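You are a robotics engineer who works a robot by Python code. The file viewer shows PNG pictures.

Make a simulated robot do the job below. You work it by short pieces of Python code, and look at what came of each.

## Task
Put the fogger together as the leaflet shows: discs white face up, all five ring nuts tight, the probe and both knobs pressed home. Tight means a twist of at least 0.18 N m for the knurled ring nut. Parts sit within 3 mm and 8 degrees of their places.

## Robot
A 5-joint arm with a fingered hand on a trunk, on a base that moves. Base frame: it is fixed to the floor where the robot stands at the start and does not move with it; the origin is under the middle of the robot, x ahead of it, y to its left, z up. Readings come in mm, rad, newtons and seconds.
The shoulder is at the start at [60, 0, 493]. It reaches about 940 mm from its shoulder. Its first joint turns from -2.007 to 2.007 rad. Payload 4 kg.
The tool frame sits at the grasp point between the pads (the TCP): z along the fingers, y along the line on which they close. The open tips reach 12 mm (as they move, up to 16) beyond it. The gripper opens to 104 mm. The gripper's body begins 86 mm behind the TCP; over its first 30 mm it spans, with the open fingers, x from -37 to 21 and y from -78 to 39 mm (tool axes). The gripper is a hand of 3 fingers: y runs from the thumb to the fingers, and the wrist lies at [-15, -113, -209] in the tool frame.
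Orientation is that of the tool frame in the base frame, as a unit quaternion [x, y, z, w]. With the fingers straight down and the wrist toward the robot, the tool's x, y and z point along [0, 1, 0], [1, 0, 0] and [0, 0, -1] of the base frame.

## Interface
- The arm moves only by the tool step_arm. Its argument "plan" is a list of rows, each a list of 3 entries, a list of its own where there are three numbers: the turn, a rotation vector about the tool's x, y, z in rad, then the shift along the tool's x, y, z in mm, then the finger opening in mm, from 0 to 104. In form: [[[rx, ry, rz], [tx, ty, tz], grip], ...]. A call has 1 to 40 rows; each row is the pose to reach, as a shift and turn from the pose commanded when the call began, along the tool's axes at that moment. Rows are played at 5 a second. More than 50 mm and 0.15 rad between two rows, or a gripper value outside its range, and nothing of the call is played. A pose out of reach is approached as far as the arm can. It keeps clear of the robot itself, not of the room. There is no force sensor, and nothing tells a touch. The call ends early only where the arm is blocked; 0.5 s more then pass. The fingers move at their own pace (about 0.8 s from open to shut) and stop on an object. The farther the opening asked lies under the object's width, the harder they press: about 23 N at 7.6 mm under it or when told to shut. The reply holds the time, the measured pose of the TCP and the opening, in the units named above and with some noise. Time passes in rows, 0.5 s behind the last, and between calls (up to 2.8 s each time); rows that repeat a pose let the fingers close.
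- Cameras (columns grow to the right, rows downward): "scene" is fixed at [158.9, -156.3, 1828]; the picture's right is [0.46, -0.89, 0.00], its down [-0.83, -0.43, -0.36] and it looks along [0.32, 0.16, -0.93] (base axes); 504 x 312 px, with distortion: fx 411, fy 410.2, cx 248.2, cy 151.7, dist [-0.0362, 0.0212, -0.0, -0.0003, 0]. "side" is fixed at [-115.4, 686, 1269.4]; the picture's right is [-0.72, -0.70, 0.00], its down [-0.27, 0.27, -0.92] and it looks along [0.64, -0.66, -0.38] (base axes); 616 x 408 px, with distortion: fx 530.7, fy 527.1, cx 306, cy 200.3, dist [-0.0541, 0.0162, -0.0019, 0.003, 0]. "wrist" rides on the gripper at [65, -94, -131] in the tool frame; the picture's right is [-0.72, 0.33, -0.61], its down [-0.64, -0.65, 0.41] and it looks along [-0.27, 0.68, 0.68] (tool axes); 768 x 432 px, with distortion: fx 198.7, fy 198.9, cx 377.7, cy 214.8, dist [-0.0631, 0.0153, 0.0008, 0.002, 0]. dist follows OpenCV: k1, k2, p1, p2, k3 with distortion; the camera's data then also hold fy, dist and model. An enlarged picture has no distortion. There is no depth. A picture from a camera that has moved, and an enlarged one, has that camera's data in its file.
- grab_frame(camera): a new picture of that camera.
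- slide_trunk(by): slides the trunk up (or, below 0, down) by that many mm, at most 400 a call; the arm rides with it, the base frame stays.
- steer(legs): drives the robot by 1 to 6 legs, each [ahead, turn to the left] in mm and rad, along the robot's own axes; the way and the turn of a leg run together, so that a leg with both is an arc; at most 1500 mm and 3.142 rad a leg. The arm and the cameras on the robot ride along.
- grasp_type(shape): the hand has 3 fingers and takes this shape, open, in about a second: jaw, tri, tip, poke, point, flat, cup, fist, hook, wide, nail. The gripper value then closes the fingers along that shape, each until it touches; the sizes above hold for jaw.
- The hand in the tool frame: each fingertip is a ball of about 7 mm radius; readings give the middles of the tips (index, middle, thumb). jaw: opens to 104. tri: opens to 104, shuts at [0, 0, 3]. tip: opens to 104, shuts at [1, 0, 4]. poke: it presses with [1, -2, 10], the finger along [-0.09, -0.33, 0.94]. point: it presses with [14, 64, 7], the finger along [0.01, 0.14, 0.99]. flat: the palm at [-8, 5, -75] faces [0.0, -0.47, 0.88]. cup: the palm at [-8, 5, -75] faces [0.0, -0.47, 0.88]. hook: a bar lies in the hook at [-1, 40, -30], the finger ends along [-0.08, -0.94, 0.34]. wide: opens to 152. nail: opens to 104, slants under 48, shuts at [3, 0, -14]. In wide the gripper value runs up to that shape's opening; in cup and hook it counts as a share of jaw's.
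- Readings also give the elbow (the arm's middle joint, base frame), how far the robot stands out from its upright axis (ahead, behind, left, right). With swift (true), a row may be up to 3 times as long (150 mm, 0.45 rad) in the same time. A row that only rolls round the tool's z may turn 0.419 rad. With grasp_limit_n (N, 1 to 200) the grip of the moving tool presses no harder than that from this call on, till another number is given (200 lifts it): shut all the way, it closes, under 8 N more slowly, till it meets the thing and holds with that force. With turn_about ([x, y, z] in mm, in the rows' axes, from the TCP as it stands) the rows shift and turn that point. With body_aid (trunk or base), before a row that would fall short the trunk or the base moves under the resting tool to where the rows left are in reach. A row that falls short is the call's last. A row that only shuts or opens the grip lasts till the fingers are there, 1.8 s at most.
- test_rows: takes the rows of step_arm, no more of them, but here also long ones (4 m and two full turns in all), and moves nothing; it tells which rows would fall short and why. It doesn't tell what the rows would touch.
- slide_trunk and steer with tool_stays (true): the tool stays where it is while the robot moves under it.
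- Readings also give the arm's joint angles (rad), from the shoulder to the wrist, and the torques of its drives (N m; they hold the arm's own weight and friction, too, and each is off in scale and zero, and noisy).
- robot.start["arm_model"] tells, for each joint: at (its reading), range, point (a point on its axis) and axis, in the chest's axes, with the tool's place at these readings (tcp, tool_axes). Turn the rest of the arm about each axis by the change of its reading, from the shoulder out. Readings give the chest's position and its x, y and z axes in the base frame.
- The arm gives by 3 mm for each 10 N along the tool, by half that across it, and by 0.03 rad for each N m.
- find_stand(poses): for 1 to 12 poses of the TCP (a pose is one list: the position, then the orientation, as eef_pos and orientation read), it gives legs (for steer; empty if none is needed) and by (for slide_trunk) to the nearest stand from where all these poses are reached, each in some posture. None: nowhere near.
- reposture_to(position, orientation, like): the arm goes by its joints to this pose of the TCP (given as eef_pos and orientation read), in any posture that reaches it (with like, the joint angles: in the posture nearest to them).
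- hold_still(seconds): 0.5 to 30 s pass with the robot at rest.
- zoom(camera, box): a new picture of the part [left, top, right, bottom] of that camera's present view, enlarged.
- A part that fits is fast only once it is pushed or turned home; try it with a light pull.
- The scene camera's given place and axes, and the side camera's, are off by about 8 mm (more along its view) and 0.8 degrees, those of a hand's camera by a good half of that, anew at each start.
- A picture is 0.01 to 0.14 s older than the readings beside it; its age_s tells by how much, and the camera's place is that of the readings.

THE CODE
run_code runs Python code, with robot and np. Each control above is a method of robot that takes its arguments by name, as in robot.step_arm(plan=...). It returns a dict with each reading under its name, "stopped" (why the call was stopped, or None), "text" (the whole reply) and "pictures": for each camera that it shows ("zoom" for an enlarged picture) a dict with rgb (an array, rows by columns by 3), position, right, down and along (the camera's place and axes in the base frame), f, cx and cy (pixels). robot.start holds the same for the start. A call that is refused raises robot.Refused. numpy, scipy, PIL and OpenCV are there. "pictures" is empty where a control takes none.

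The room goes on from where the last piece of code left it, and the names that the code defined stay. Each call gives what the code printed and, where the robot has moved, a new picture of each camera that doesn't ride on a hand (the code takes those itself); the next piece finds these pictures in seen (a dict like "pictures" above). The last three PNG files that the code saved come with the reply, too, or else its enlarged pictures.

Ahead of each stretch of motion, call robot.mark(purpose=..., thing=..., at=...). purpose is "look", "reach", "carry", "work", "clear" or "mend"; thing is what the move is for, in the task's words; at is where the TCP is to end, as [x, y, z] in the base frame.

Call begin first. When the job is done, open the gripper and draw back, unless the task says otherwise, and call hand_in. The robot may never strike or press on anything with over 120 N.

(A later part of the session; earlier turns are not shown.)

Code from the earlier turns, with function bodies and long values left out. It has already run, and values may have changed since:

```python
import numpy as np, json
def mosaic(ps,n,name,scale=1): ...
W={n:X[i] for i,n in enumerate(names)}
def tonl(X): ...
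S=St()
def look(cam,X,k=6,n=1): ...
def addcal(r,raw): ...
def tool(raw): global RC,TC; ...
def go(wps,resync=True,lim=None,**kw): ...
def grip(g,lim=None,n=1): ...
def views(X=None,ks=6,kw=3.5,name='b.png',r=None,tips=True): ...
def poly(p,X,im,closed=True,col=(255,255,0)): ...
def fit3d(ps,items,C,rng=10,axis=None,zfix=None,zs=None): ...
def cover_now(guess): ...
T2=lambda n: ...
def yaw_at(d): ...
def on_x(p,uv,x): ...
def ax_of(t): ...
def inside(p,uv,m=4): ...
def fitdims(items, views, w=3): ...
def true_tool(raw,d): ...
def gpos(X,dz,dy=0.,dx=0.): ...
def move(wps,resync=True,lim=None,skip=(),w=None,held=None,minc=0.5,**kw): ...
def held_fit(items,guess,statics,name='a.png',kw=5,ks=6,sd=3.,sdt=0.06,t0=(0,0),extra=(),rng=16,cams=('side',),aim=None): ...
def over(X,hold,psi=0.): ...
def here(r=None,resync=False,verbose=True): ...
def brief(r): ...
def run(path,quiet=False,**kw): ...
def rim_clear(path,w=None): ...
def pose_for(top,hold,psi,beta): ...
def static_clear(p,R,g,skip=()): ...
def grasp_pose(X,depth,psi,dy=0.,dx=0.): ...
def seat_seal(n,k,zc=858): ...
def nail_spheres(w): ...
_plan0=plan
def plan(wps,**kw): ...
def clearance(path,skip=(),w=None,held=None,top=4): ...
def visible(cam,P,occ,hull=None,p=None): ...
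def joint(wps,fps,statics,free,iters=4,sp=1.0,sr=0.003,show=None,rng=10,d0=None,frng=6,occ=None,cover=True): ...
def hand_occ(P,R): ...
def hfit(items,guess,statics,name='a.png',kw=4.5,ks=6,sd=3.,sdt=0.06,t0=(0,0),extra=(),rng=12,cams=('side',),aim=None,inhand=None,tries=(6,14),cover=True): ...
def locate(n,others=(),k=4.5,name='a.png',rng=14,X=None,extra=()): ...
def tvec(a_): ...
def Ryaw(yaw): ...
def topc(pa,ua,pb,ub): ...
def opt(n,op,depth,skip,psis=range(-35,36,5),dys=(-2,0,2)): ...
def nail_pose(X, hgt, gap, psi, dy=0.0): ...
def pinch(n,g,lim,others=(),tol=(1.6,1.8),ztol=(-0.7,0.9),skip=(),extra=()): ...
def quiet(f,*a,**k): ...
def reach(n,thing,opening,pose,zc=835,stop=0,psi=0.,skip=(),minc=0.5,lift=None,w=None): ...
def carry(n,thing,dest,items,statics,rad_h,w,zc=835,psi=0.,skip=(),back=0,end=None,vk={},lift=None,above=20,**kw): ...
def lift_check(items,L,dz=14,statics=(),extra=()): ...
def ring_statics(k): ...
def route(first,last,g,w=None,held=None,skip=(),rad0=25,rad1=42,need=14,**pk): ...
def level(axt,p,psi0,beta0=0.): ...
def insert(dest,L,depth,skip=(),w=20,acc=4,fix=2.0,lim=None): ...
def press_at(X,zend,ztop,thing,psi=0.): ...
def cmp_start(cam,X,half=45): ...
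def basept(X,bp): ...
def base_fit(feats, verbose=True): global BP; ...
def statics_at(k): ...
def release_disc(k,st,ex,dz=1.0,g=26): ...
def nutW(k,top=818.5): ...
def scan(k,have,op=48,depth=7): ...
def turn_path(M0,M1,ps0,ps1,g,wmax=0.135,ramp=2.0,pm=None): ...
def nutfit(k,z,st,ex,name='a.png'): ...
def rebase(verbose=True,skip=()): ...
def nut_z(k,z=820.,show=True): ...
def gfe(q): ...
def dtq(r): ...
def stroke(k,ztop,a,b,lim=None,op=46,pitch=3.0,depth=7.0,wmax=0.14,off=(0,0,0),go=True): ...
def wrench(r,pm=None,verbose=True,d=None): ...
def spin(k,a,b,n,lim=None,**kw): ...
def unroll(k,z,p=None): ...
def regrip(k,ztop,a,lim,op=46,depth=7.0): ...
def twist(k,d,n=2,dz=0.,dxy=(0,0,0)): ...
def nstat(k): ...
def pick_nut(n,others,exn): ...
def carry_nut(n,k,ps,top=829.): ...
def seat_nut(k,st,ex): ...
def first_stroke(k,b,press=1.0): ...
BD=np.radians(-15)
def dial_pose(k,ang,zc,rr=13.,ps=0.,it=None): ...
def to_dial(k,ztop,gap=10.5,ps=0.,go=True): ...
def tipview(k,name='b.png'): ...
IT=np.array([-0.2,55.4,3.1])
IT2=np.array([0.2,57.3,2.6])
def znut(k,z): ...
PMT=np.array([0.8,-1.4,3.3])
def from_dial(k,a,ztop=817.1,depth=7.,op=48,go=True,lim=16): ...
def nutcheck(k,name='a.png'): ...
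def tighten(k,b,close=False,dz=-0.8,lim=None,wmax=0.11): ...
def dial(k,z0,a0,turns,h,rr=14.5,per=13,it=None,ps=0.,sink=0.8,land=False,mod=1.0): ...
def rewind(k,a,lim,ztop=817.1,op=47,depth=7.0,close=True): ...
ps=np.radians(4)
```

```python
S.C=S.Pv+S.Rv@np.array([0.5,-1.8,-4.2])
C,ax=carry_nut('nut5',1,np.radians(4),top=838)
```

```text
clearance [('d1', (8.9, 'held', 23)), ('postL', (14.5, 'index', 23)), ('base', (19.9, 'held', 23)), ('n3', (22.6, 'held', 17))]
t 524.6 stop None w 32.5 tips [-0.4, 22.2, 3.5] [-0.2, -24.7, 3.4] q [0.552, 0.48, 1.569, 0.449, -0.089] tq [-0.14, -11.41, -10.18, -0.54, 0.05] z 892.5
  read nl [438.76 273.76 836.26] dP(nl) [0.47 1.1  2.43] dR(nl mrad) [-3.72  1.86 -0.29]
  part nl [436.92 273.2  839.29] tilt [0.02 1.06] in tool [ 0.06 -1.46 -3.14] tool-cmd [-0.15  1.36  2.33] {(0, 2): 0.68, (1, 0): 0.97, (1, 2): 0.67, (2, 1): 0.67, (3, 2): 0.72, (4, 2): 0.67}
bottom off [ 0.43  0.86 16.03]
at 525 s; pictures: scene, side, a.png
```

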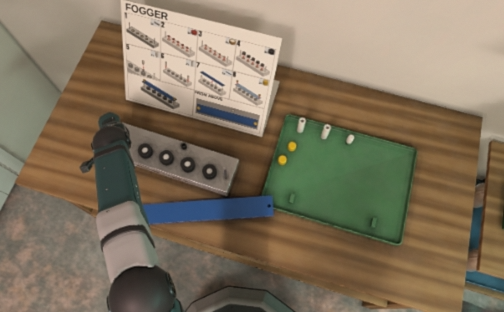

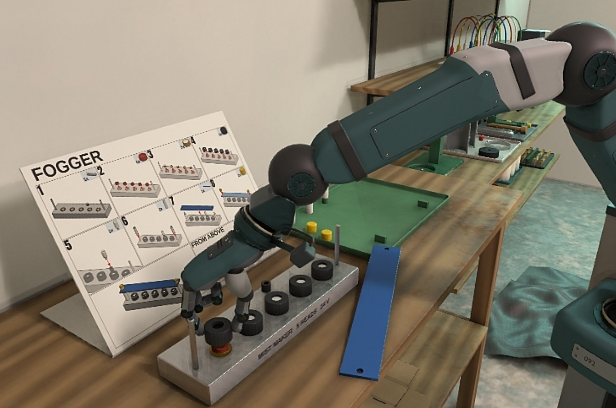

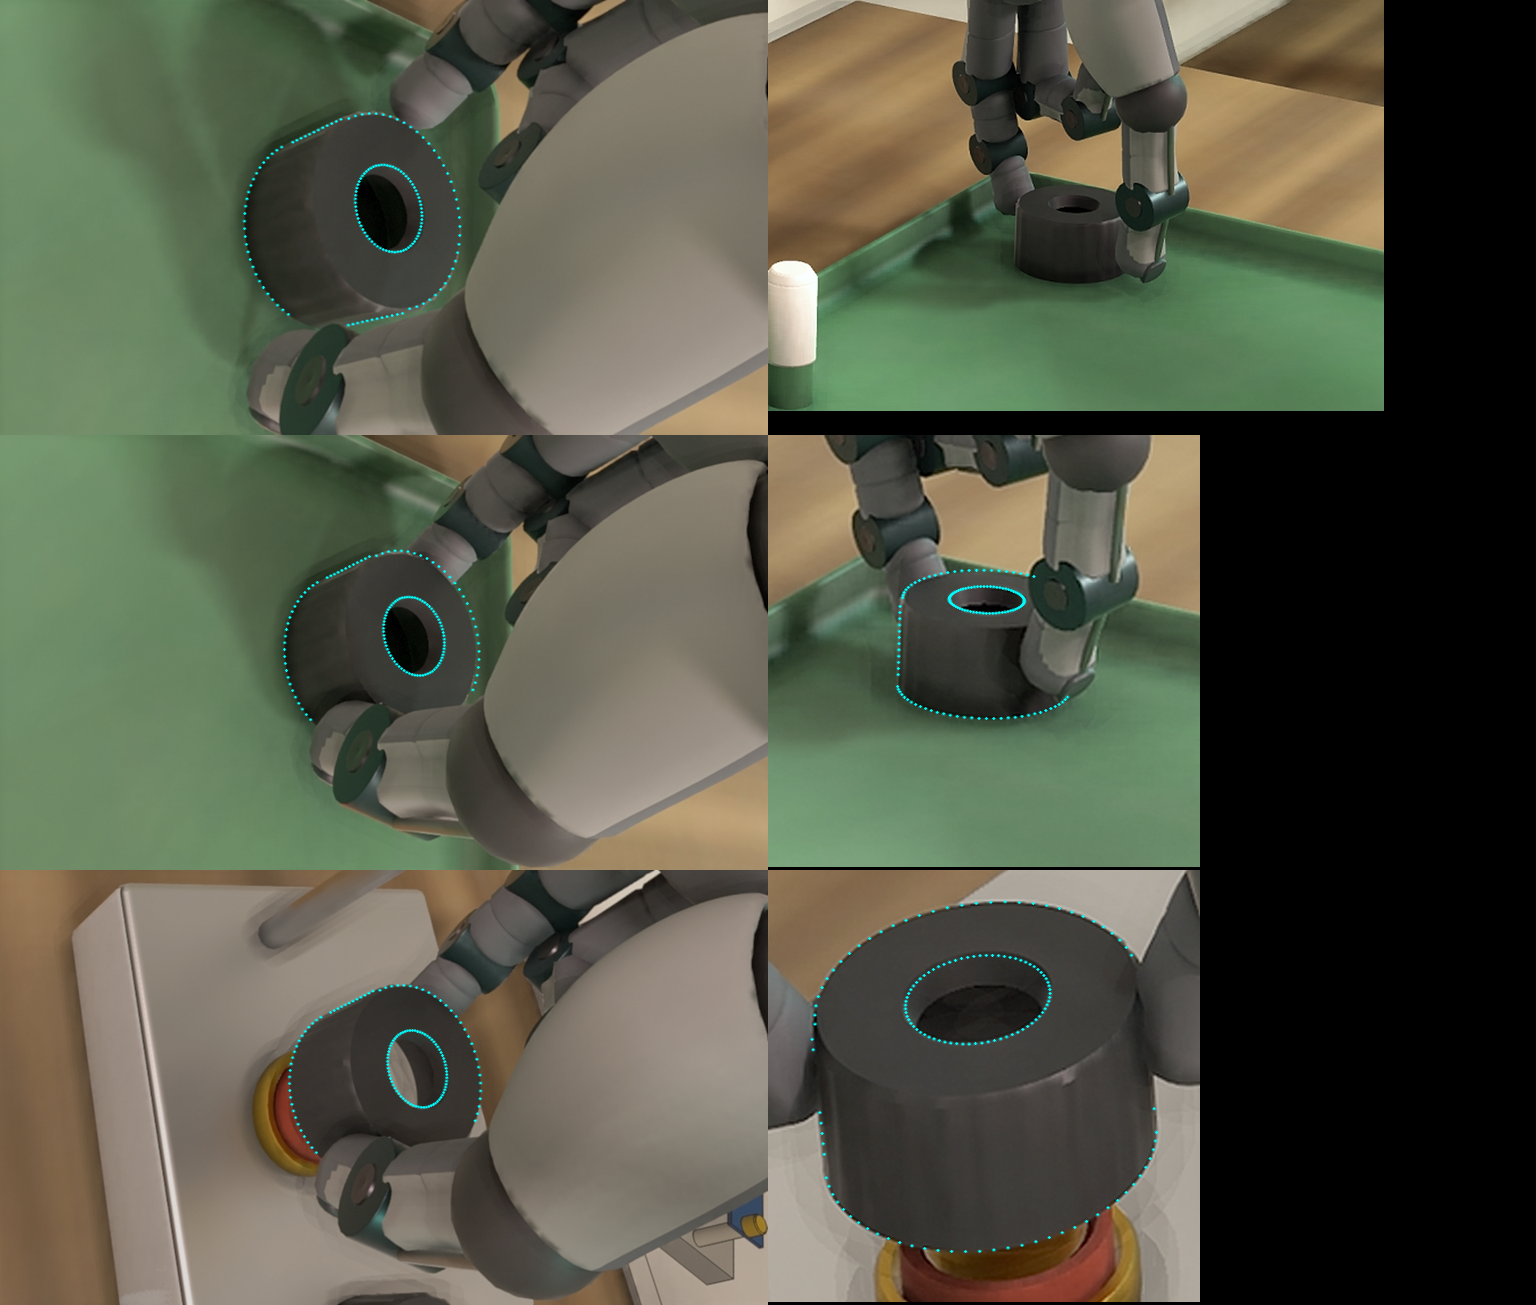

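```python
st,ex=nstat(1);C,ax=seat_nut(1,st,ex)
```

```text
clearance [('base', (7.4, 'thumb', 5)), ('postL', (9.3, 'index', 5)), ('n2', (20.4, 'thumb', 5))]
t 526.0 stop None w 32.2 tips [-0.4, 22.2, 3.5] [-0.2, -24.7, 3.4] q [0.552, 0.497, 1.597, 0.401, -0.089] tq [-0.46, -11.57, -9.61, -0.44, 0.05] z 892.5
  force on part nl [-0.4  0.1 -0.1] twist cw 0.011 +- 0.033 tilt [-0.    0.02]
  part nl [436.3  272.26 821.26] tilt [0.06 0.8 ] in tool [ 0.05 -1.53 -3.32] tool-cmd [-0.16 -0.04  0.77] {(0, 2): 0.69, (1, 0): 0.75, (1, 2): 0.75, (2, 1): 0.69, (3, 2): 0.72, (4, 2): 0.5}
bottom off [-0.22  0.01 -2.01]
  nut 1 z/side/q hole,bottom,all [(np.float64(821.61), np.float64(-0.04), 0.69), (np.float64(820.81), np.float64(-0.12), 0.88), (np.float64(821.04), np.float64(-0.12), 0.73)]
at 526 s; pictures: scene, side, a.png
```

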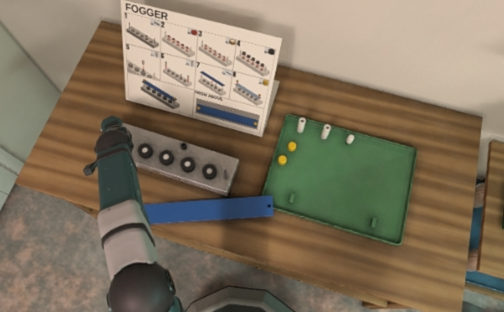

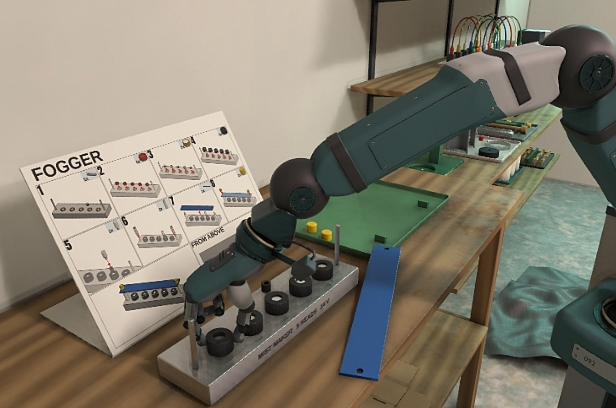

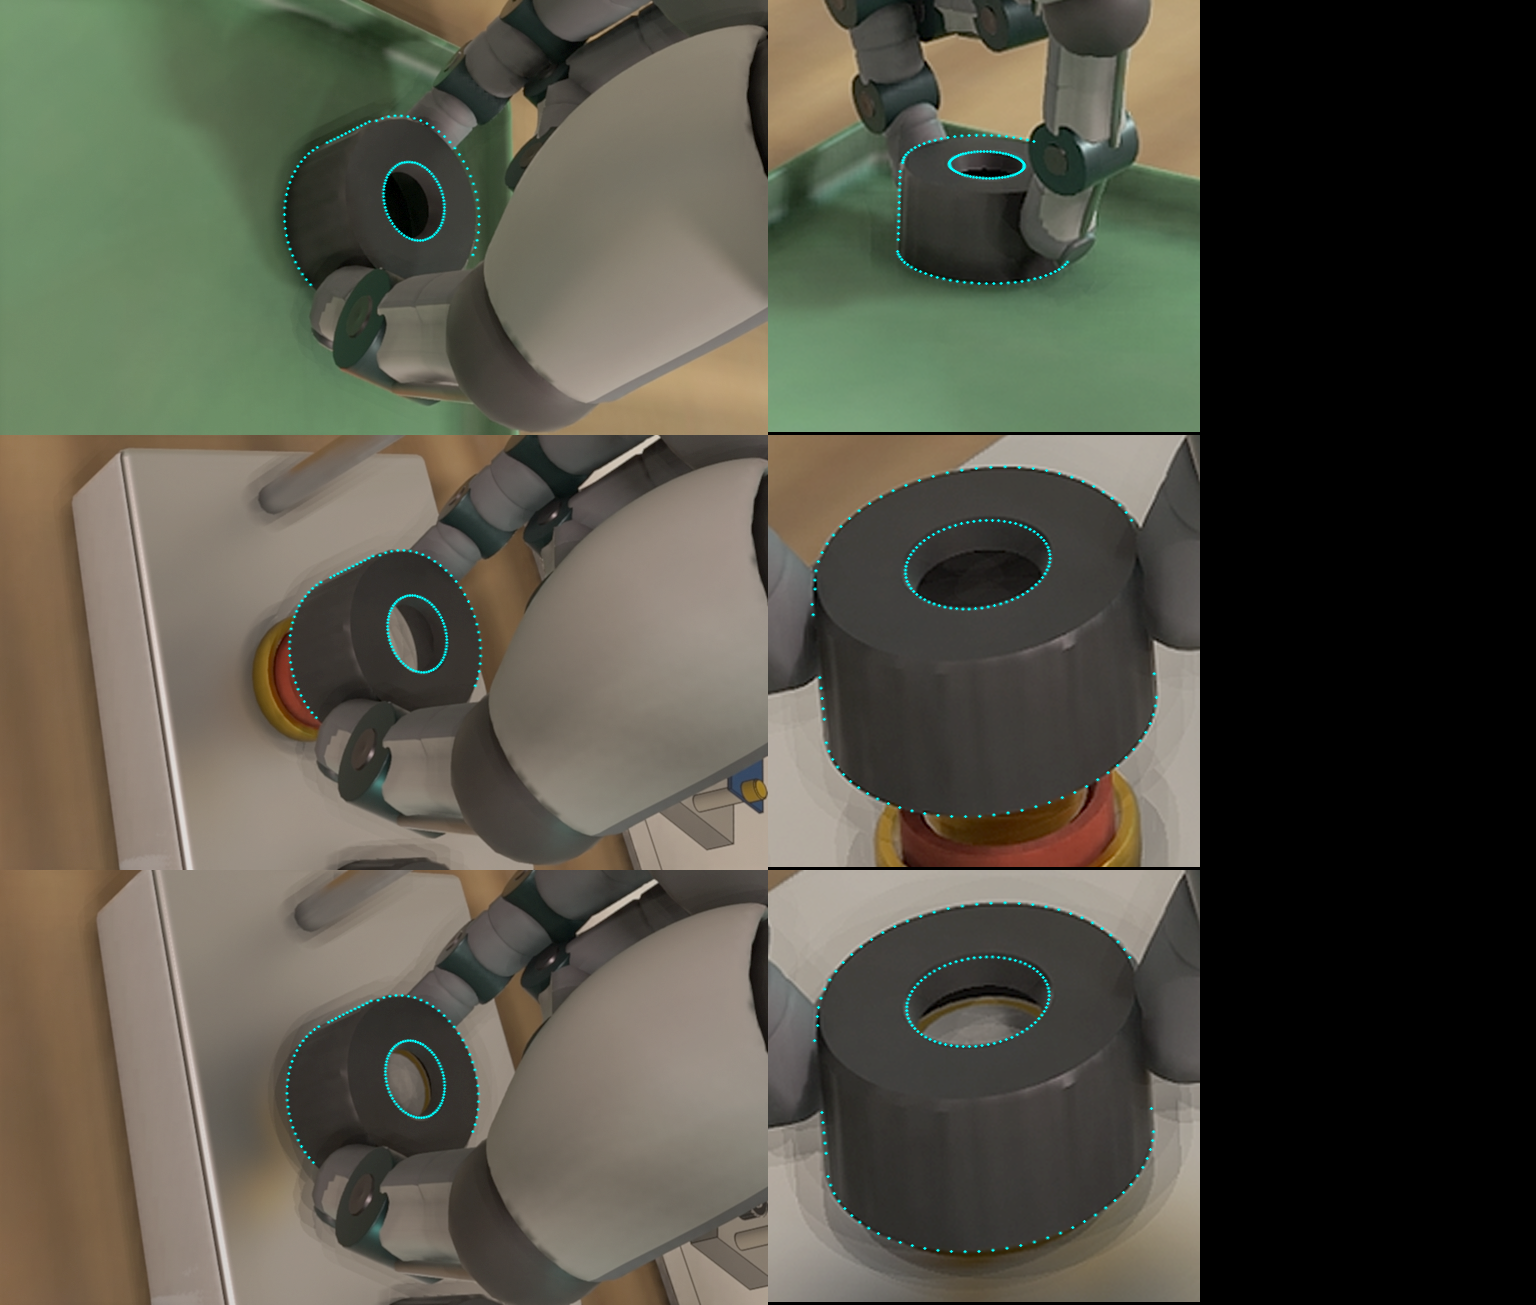

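```python
first_stroke(1,-39,1.5)
rebase()
z=znut(1,820.8)
to_dial(1,z,go=False)
```

```text
pinch point [ 0.44 -1.44  3.85]
   [-0.02 -0.39 -0.49]
  clearance [('base', (6.6, 'thumb', 9)), ('postL', (9.9, 'index', 0)), ('n2', (11.8, 'middle', 9))]
t 528.2 stop None w 31.8 tips [-0.4, 22.2, 3.5] [-0.2, -23.7, 2.2] q [0.597, 0.41, 1.915, -0.066, 0.909] tq [0.81, -9.62, -7.23, -0.05, -0.07] z 892.5
  force on part nl [-1.6 -3.4 -0.5] twist cw 0.094 +- 0.081 tilt [0.   0.04]
base shift nl [2.15 2.92] yaw deg -1.837 change [ 0.04 -0.02] -0.044 9 rms 0.42
  nut 1 z/side/q hole,bottom,all [(np.float64(820.76), np.float64(-0.26), 0.52), (np.float64(820.63), np.float64(-0.04), 0.71), (np.float64(820.75), np.float64(-0.22), 0.62)]
  top 820.89
  clearance [('base', (6.6, 'thumb', 0)), ('n2', (11.8, 'middle', 0)), ('d2', (21.3, 'middle', 0)), ('s2', (23.8, 'middle', 0))]
  to the nut [[8.8, 9.0, 11.8, 9.8, 6.1, 4.4, 4.9, 5.5, 5.7, 4.8, 1.5, -2.6], [11.1, 17.6, 23.9, 27.0, 22.8, 17.6, 13.1, 10.7, 10.3, 9.7, 6.7, 2.6]]
at 528 s; pictures: scene, side, 3352_zoom.png, 3353_zoom.png, 3354_zoom.png
```

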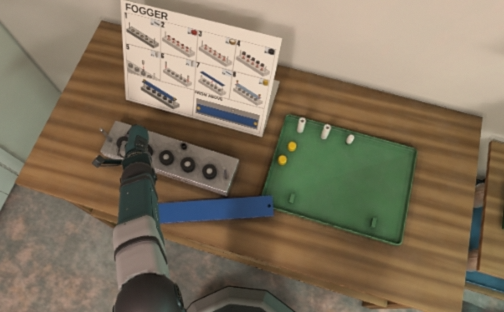

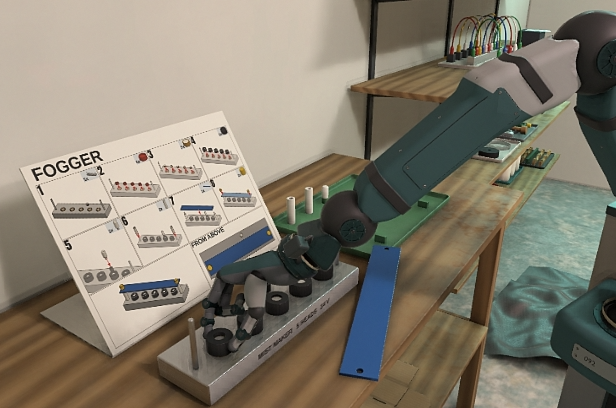

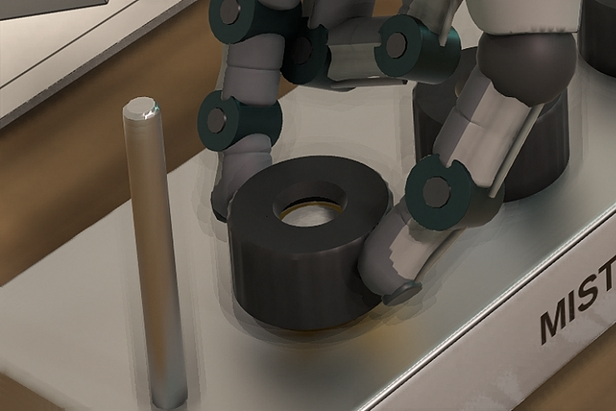

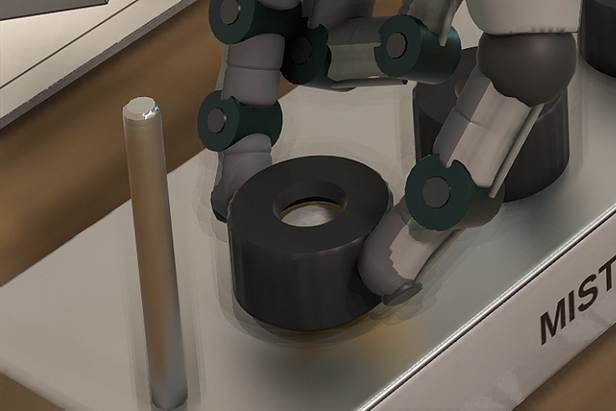

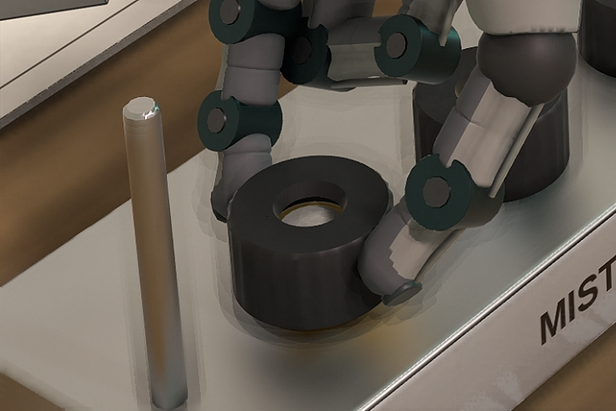

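```python
to_dial(1,z)
t=tipview(1)
```

```text
clearance [('base', (6.6, 'thumb', 0)), ('n2', (11.8, 'middle', 0)), ('d2', (21.3, 'middle', 0)), ('s2', (23.8, 'middle', 0))]
  to the nut [[8.8, 9.0, 11.8, 9.8, 6.1, 4.4, 4.9, 5.5, 5.7, 4.8, 1.5, -2.6], [11.1, 17.6, 23.9, 27.0, 22.8, 17.6, 13.1, 10.7, 10.3, 9.7, 6.7, 2.6]]
t 532.1 stop None w 94.7 tips [0.1, 51.7, 3.3] [-0.3, -58.6, 1.8] q [0.557, 0.309, 2.004, -0.079, 0.003] tq [-0.57, -9.03, -9.27, -0.65, 0.02] z 892.5
  read nl [404.02 246.06 821.17] dP(nl) [-0.01 -0.48  1.13] dR(nl mrad) [ 2.02  0.41 -3.41]
  tool-cmd [-0.13 -0.23  0.08] index from nut top [6.96 6.1  9.39] {(0, 0): 0.67, (1, 0): 0.64, (1, 1): 0.87, (2, 2): 0.71}
at 532 s; pictures: scene, side, b.png
```

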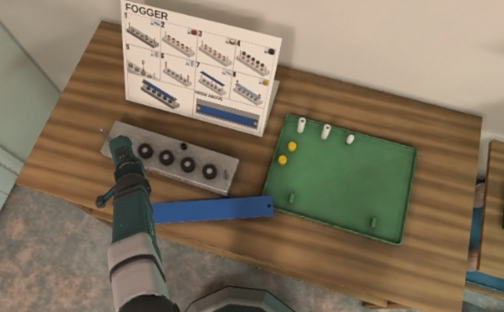

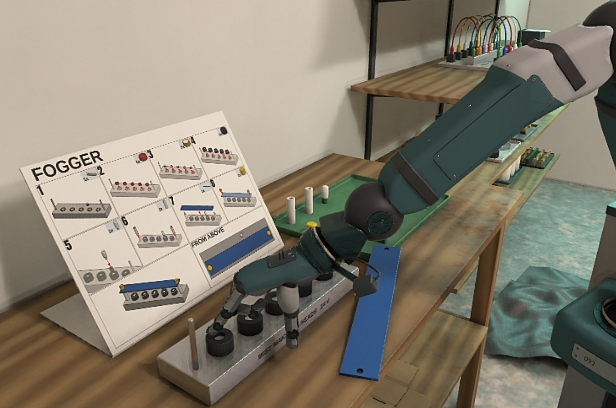

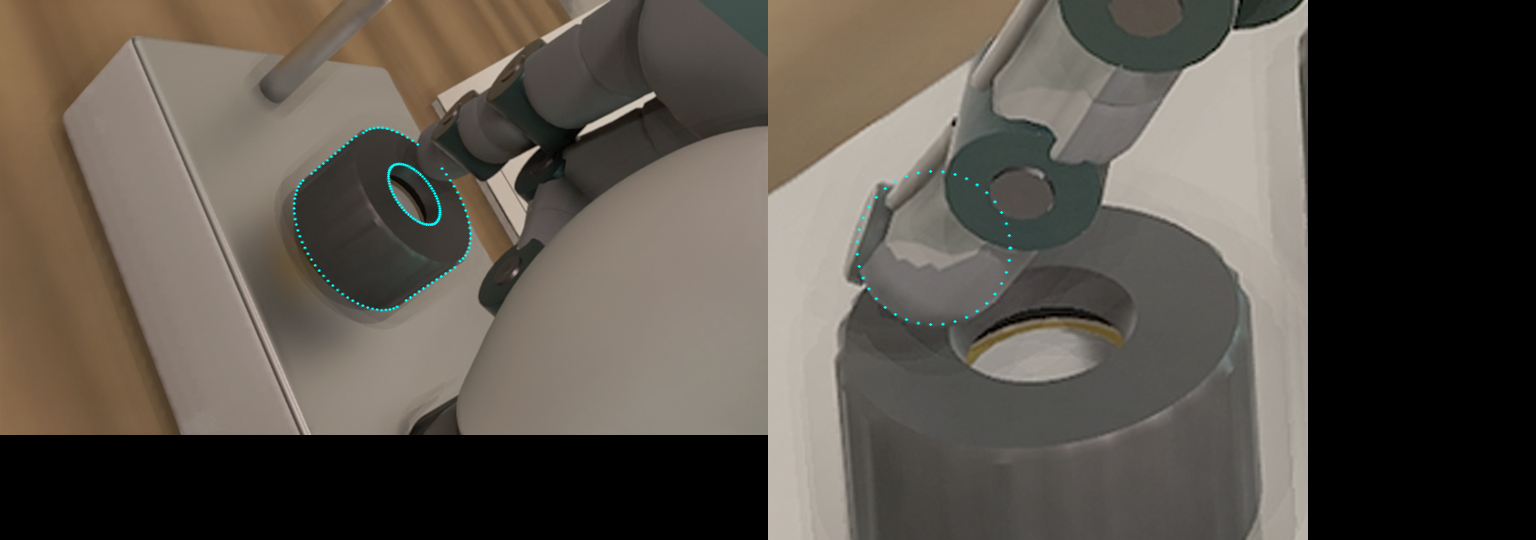

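```python
for e in S.log:
    if e[0]=='step':
        r=e[3]
        ks=[k for k in r if 'open' in k or 'grip' in k]
        if r['fingertips'][0][1]>48 and r.get('time',r.get('t',0))>330:
            print({k:r[k] for k in ks}, r.get('time'), r['fingertips'], tonl(e[1]).round(1))
print(list(S.r.keys()))
r=robot.grab_frame(camera='side');print({k:v for k,v in r.items() if k not in('pictures','text')})
```

```text
['stopped', 'text', 'time_s', 'eef_pos', 'orientation', 'width', 'shape', 'fingertips', 'joint angles', 'joint torques', 'elbow', "joints allow a turn about the tool's z of", 'trunk travel left (down, up)', 'robot x, y, heading', 'stands out', 'chest position', 'chest axes', 'pictures']
{'stopped': None, 'taken': ''}
at 532 s; pictures: none, as the robot has not moved
```

```python
for e in S.log:
    if e[0]=='step':
        r=e[3]
        if r['fingertips'][0][1]>48 and r['time_s']>300:
            print(r['time_s'],r['width'], r['fingertips'], tonl(e[1]).round(1), r['joint torques'])
p=look('side',W['n1']+[0,0,10]-S.R[:,1]*40,3);mosaic([p['rgb']],1,'a.png',1.5)
```

```text
348.6 96.4 [[-0.8, 55.4, 3.1], [-9.7, -2.6, -45.5], [-0.5, -58.4, 1.5]] [392.1  69.6 819.7] [-0.24, -6.12, -0.04, -9.37, 0.02, -0.54, 0.06]
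349.4 96.5 [[0.4, 57.1, 2.9], [-9.7, -2.6, -45.5], [-0.5, -58.4, 1.5]] [391.8  70.5 813.9] [0.15, -5.54, 0.04, -7.74, 0.03, -0.45, 0.01]
352.8 95.0 [[1.8, 56.2, 3.2], [-9.7, -2.6, -45.5], [-0.5, -58.4, 1.5]] [390.4  69.5 809.2] [1.53, -3.25, -0.07, -5.53, 0.03, 0.28, -0.03]
359.0 98.8 [[1.5, 59.2, 1.9], [-9.7, -2.6, -45.5], [-0.8, -56.7, 1.6]] [392.1  70.3 807.6] [0.67, -4.6, 0.04, -7.48, 0.03, -0.11, 0.0]
365.2 95.1 [[1.6, 58.4, 3.2], [-9.7, -2.6, -45.5], [-0.8, -56.7, 1.6]] [381.8  77.1 806.3] [-0.83, -3.9, -0.02, -7.17, 0.02, -0.18, 0.02]
397.6 92.9 [[-0.1, 57.6, 3.2], [-8.1, -2.6, -47.7], [0.1, -57.0, 1.1]] [395.7 128.7 820. ] [-0.28, -7.0, -0.06, -9.14, 0.04, -0.61, 0.05]
406.3 93.6 [[2.0, 48.1, 5.7], [-8.1, -2.6, -47.7], [0.1, -57.0, 1.1]] [389.4 133.5 808.2] [-0.6, -2.0, 0.05, -3.1, 0.03, 0.92, -0.09]
425.8 92.5 [[2.9, 51.9, 4.4], [-8.1, -2.6, -47.7], [0.1, -57.0, 1.1]] [393.4 112.5 806. ] [3.84, -3.92, 0.05, -2.29, 0.04, 1.04, -0.06]
473.4 95.1 [[-0.1, 55.4, 3.1], [-7.5, -3.2, -48.1], [0.1, -56.7, 2.2]] [399.8 187.4 820. ] [-0.44, -7.97, -0.01, -9.71, 0.02, -0.53, 0.07]
479.5 95.7 [[1.6, 57.1, 3.6], [-7.5, -3.2, -48.1], [0.1, -56.7, 2.2]] [400.3 187.3 810.3] [1.22, -6.63, 0.05, -7.67, 0.02, -0.11, 0.0]
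485.4 99.5 [[0.6, 59.5, 2.4], [-7.5, -3.2, -48.1], [-0.4, -57.6, 1.4]] [400.3 187.3 808. ] [0.93, -7.0, -0.07, -8.25, 0.03, -0.27, 0.0]
493.9 99.9 [[2.3, 59.2, 2.1], [-7.5, -3.2, -48.1], [0.1, -57.5, 2.3]] [399.3 186.6 805.5] [1.21, -6.35, 0.06, -7.78, 0.04, -0.13, 0.0]
532.1 94.7 [[0.1, 51.7, 3.3], [-8.6, -4.4, -47.1], [-0.3, -58.6, 1.8]] [404.  246.5 820. ] [-0.57, -9.03, 0.06, -9.27, 0.03, -0.65, 0.02]
at 532 s; pictures: a.png
```

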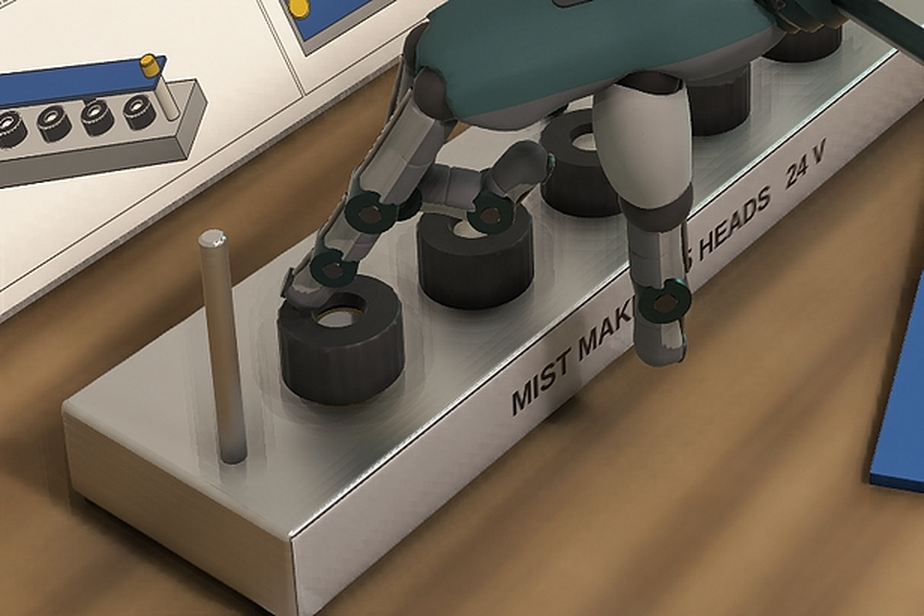

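```python
def dial0(k,z0,turns,h,it0,rr=14.8,per=13,sink=0.6,mod=0.6):
    n=int(np.ceil(turns*per))+1;w=np.ones(n);w[0]=w[-1]=0.5;an=np.cumsum(w)/w.sum()*turns*2*np.pi
    path=[dial_pose(k,0,z0+6.3,13.0,0,it0)+(100,),dial_pose(k,0.03,z0+3.2,13.3,0,it0+0.15*(IT2-it0))+(100,)]
    for i,a in enumerate(an):
        f=min(1,0.5+0.2*i);path.append(dial_pose(k,a,z0+h-sink*a/2/np.pi-mod*np.sin(a-0.3),rr-0.8*(1-f),0,it0+f*(IT2-it0))+(100,))
    c=clearance(path,('floor','ring%d'%k,'s%d'%k,'d%d'%k,'n%d'%k),top=3);assert c[0][1][0]>3
    robot.mark(purpose='work',thing='ring nut',at=path[-1][0].tolist())
    r=run(path);S.ang=an[-1];wrench(r,IT);return r
dial0(1,z,2,1.5,np.array([0.1,51.7,3.3]))
z=znut(1,819.6);t=tipview(1)
```

```text
clearance [('n2', (13.8, 'middle', 17)), ('base', (14.8, 'index', 19)), ('postL', (19.7, 'index', 26))]
t 538.3 stop None w 94.7 tips [2.7, 56.2, 2.6] [-0.3, -58.6, 1.8] q [0.553, 0.323, 2.016, -0.112, 0.0] tq [1.49, -6.66, -6.38, 0.09, -0.03] z 892.4
  force on part nl [ 1.9 -2.1 -4.1] twist cw -0.070 +- 0.040 tilt [-0.    0.08]
  nut 1 z/side/q hole,bottom,all [(np.float64(819.33), np.float64(-0.25), 0.52), (np.float64(819.16), np.float64(-0.06), 0.92), (np.float64(819.27), np.float64(-0.07), 0.64)]
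  top 819.41
  tool-cmd [-1.22  1.37  2.58] index from nut top [ 7.44 12.32  4.76] {(0, 0): 0.73, (1, 0): 0.69, (1, 1): 0.58}
at 539 s; pictures: scene, side, b.png
```

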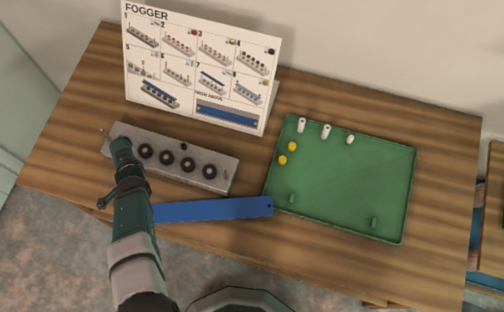

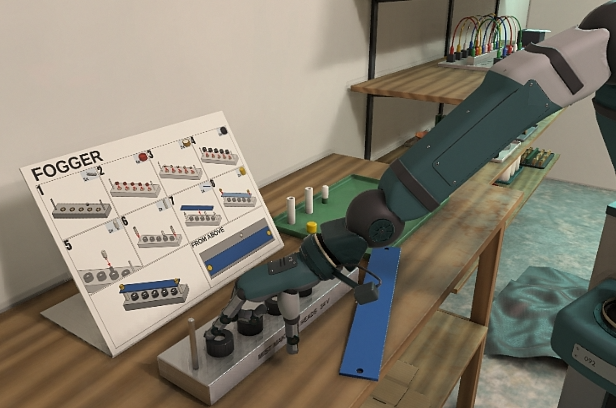

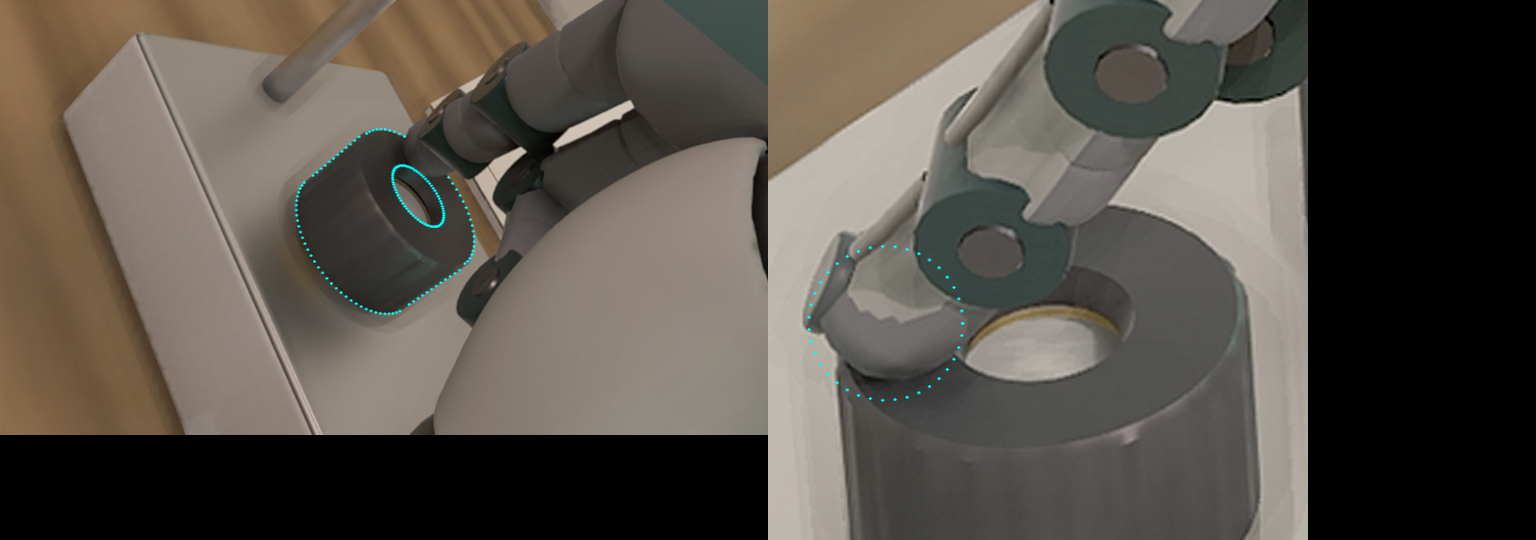

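```python
dial(1,z,0,3,1.5,rr=14.8,it=IT2,sink=0.72,mod=0.6)
z=znut(1,817.4);t=tipview(1)
```

```text
clearance [('n2', (11.6, 'middle', 28)), ('base', (12.5, 'index', 31))]
t 547.2 stop None w 98.6 tips [2.0, 59.5, 1.6] [-0.3, -58.6, 1.8] q [0.553, 0.326, 2.018, -0.113, 0.002] tq [0.96, -7.78, -8.39, -0.23, 0.01] z 892.3
  force on part nl [ 1.7 -1.1 -2.3] twist cw -0.035 +- 0.040 tilt [-0.  0.]
  nut 1 z/side/q hole,bottom,all [(np.float64(817.36), np.float64(-0.13), 0.58), (np.float64(817.24), np.float64(0.04), 1.0), (np.float64(817.34), np.float64(0.07), 0.63)]
  top 817.49
  tool-cmd [-1.63  0.86  1.89] index from nut top [ 9.92 12.98  5.17] {(0, 0): 0.76, (1, 0): 0.65, (1, 1): 0.67}
at 547 s; pictures: scene, side, b.png
```

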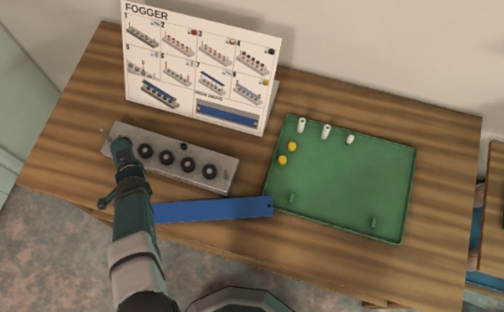

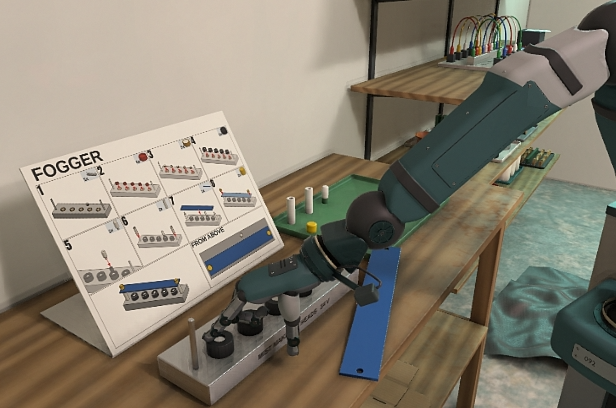

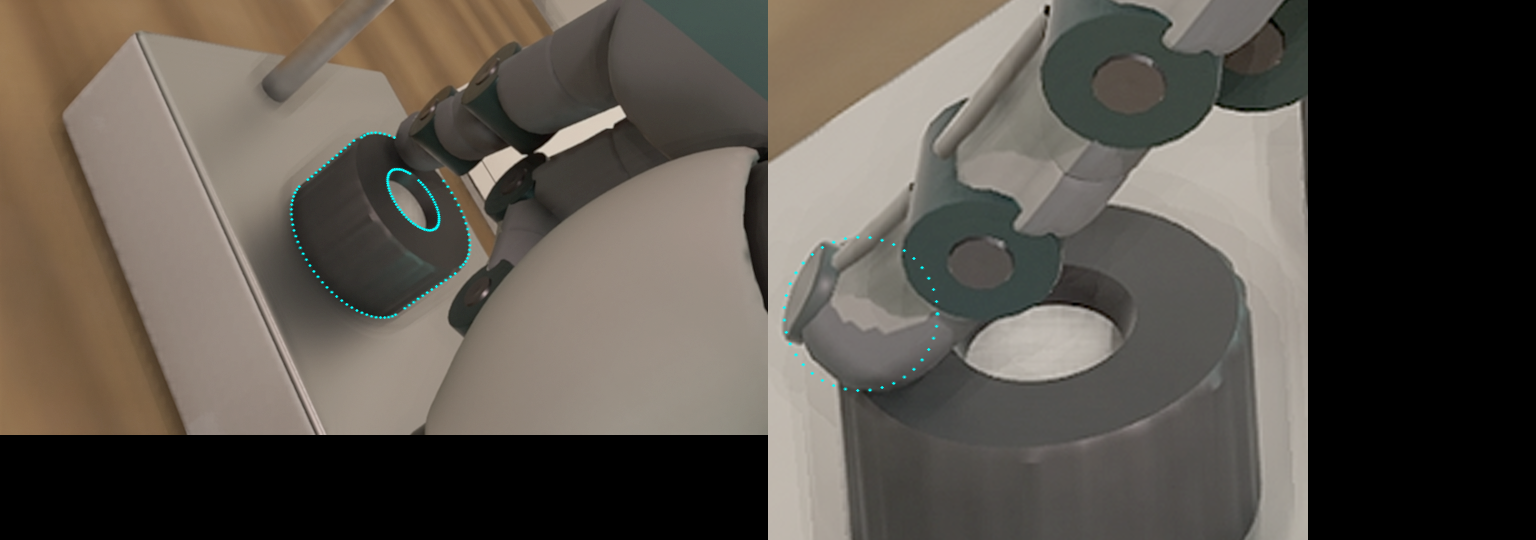

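```python
UN=[unroll(1,817.3)]
dial(1,z,0,1,1.1,rr=14.2,it=IT2+[0,0.7,0],sink=0.4,mod=0.6)
z=znut(1,817.2);t=tipview(1)
nut_z(2,817.1)
```

```text
clearance [('n2', (11.1, 'middle', 2)), ('base', (11.5, 'index', 3))]
t 550.5 stop None w 98.6 tips [2.0, 59.5, 1.6] [-0.3, -58.6, 1.8] q [0.553, 0.326, 2.023, -0.122, -0.002] tq [1.18, -7.51, -7.98, -0.13, 0.0] z 892.3
  force on part nl [ 1.8 -1.5 -2.7] twist cw -0.046 +- 0.040 tilt [-0.    0.01]
  nut 1 z/side/q hole,bottom,all [(np.float64(817.08), np.float64(0.01), 0.5), (np.float64(816.97), np.float64(0.03), 1.0), (np.float64(817.05), np.float64(0.1), 0.59)]
  top 817.21
  tool-cmd [-1.51  0.96  2.09] index from nut top [ 8.83 12.49  4.98] {(0, 0): 0.79, (1, 0): 0.68, (1, 1): 0.68}
  nut 2 z/side/q hole,bottom,all [(np.float64(819.16), np.float64(-2.23), 0.4), (np.float64(816.98), np.float64(0.05), 0.92), (np.float64(817.09), np.float64(-0.06), 0.45)]
at 550 s; pictures: scene, side, b.png
```

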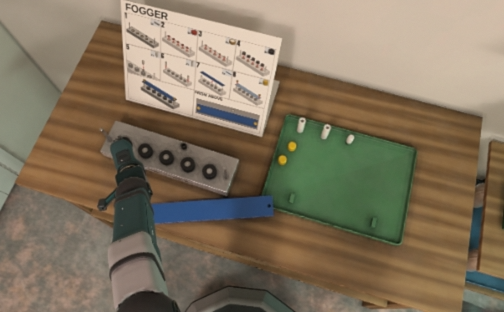

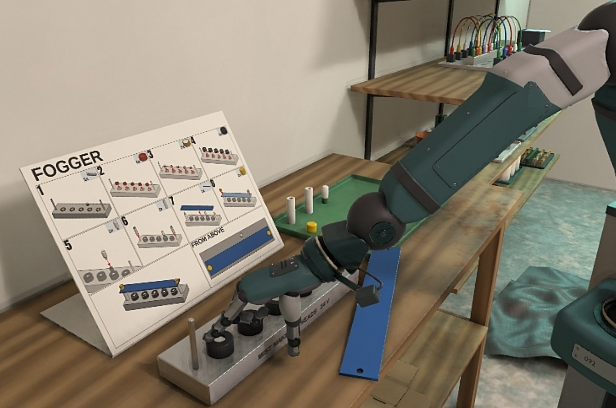

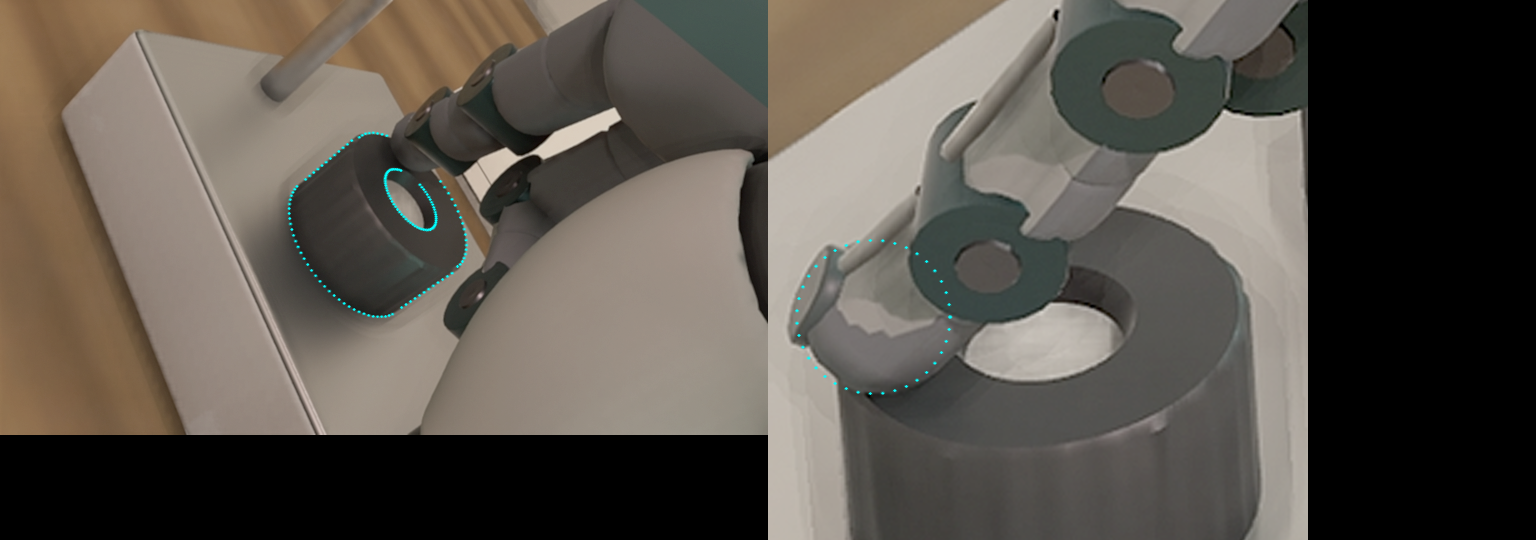

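```python
rebase()
from_dial(1,4,lim=17)
c=nutcheck(1)
UN=[unroll(1,817.1)]
```

```text
base shift nl [2.18 2.8 ] yaw deg -1.843 change [ 0.02 -0.13] -0.006 7 rms 0.29
  narrows at 3 of 8 [-11.2, -1.3, 2.9, 4.7, 7.8, 4.3, 2.6, 2.6]
  clearance [('base', (3.7, 'thumb', 7)), ('postL', (8.6, 'index', 7)), ('n2', (17.1, 'thumb', 7)), ('ring2', (22.8, 'thumb', 7))]
Traceback (most recent call last):
  File "code185", line 2, in <module>
    from_dial(1,4,lim=17)
    ~~~~~~~~~^^^^^^^^^^^^
  File "code146", line 8, in from_dial
    c=clearance(path,sk+('n%d'%k,),top=4);assert c[0][1][0]>2 and i0<=len(path)-6
                                                 ^^^^^^^^^^^^^^^^^^^^^^^^^^^^^^^^
AssertionError
at 550 s; pictures: 3450_zoom.png, 3451_zoom.png, 3452_zoom.png
```

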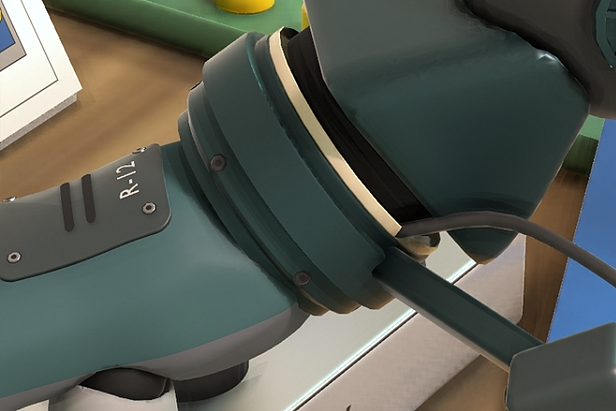

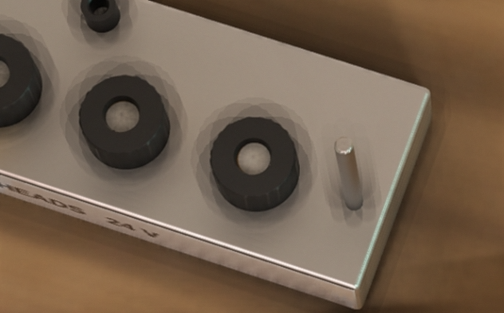

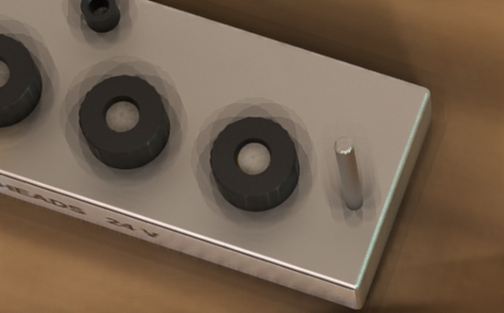

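```python
def from_dial(k,a,ztop=817.1,depth=7.,op=48,go=True,lim=16,acc=8):
    a=np.radians(a);M=np.r_[W['ring%d'%k][:2],ztop-depth];tgt=pose_for(M,PMT,a,0)
    up=S.P+[0,0,17];ps0=S.psi
    path=_plan0([(up,ps0,BD*0.9,100),(tgt+[0,0,23],ps0+(a-ps0)*0.95,0,op),(tgt,a,0,op)],acc=acc,rad=8,wmax=0.13)
    cl=[static_clear(p,R,op,[o for o in W if o!='n%d'%k]+['base'])[1] for p,R,_ in path];i0=max(3,1+next(i for i,c in enumerate(cl) if c>2.0))
    path=[(p,R,100 if i<i0 else op) for i,(p,R,g) in enumerate(path)];print('  narrows at',i0,'of',len(path),cl)
    sk=('floor','ring%d'%k,'s%d'%k,'d%d'%k)
    c=clearance(path,sk+('n%d'%k,),top=4);assert c[0][1][0]>2 and i0<=len(path)-6
    if go:
        robot.mark(purpose='reach',thing='ring nut',at=tgt.tolist());r=run(path,grasp_limit_n=lim);here(r);S.psi=a;S.tgt=tgt;return r
from_dial(1,4,lim=17,acc=5,op=49)
c=nutcheck(1)
UN=[unroll(1,817.1)]
```

```text
narrows at 4 of 10 [-12.3, -5.7, 1.5, 3.3, 4.8, 6.9, 9.3, 3.2, 3.1, 3.1]
  clearance [('base', (3.7, 'thumb', 9)), ('postL', (8.6, 'index', 9)), ('n2', (17.0, 'middle', 0)), ('ring2', (22.7, 'thumb', 9))]
t 552.8 stop None w 48.0 tips [-0.4, 30.9, 3.9] [-0.3, -32.6, 2.7] q [0.553, 0.503, 1.6, 0.396, -0.086] tq [-0.24, -11.61, -9.96, -0.52, 0.03] z 892.4
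  read nl [437.78 272.53 814.65] dP(nl) [-0.34  0.22  1.22] dR(nl mrad) [-0.52  4.04 -4.54]
  tool-cmd [-0.15  0.23  0.86] nut axis in tool [ 0.57 -1.43  4.07] {(0, 0): 0.69, (1, 0): 0.62, (1, 1): 0.85, (2, 2): 0.65}
at 553 s; pictures: scene, side, a.png
```

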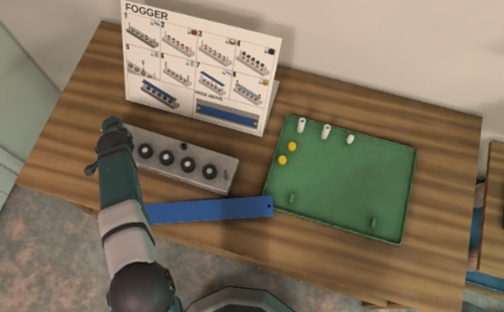

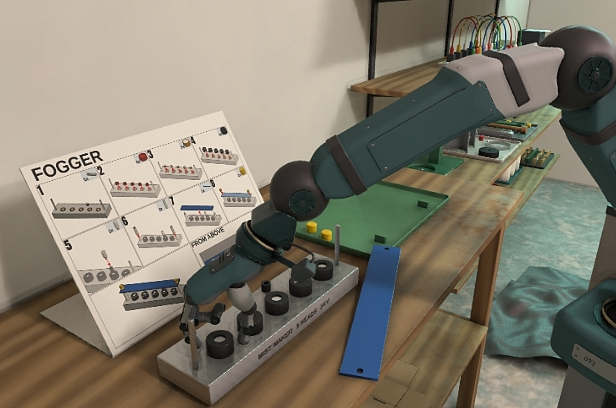

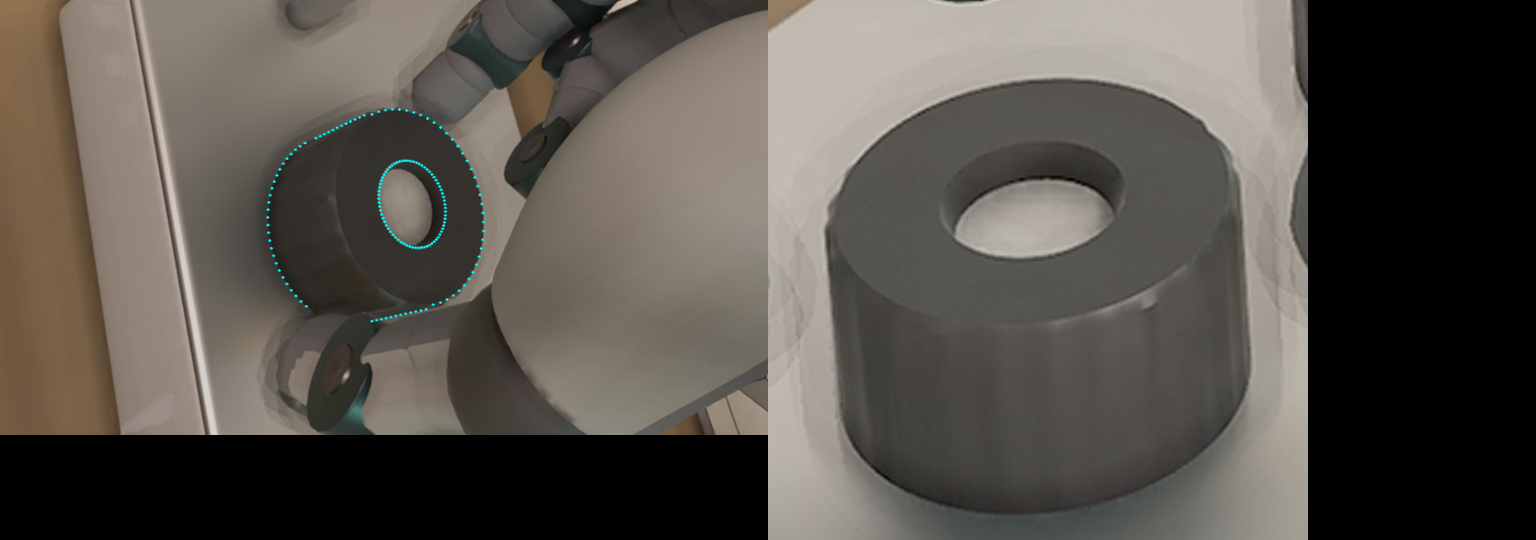

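```python
tighten(1,-36,close=True)
```

```text
clearance [('base', (2.6, 'thumb', 11)), ('postL', (8.6, 'index', 0)), ('n2', (12.2, 'middle', 11))]
t 556.4 stop None w 30.1 tips [1.0, 21.7, 3.4] [-2.4, -22.8, 3.9] q [0.592, 0.422, 1.869, 0.012, 0.824] tq [-0.12, -8.89, -6.67, -0.15, 0.07] z 892.4
  force on part nl [-0.8 -0.4 -2.6] twist cw 0.276 +- 0.073 tilt [0.   0.08]
  psi -36.0 dtq [0.13 1.45 2.91 0.42 0.06] by regression 0.021
base shift nl [2.14 2.9 ] yaw deg -1.827 change [-0.03  0.11] 0.016 9 rms 0.42
at 556 s; pictures: scene, side, b.png
```

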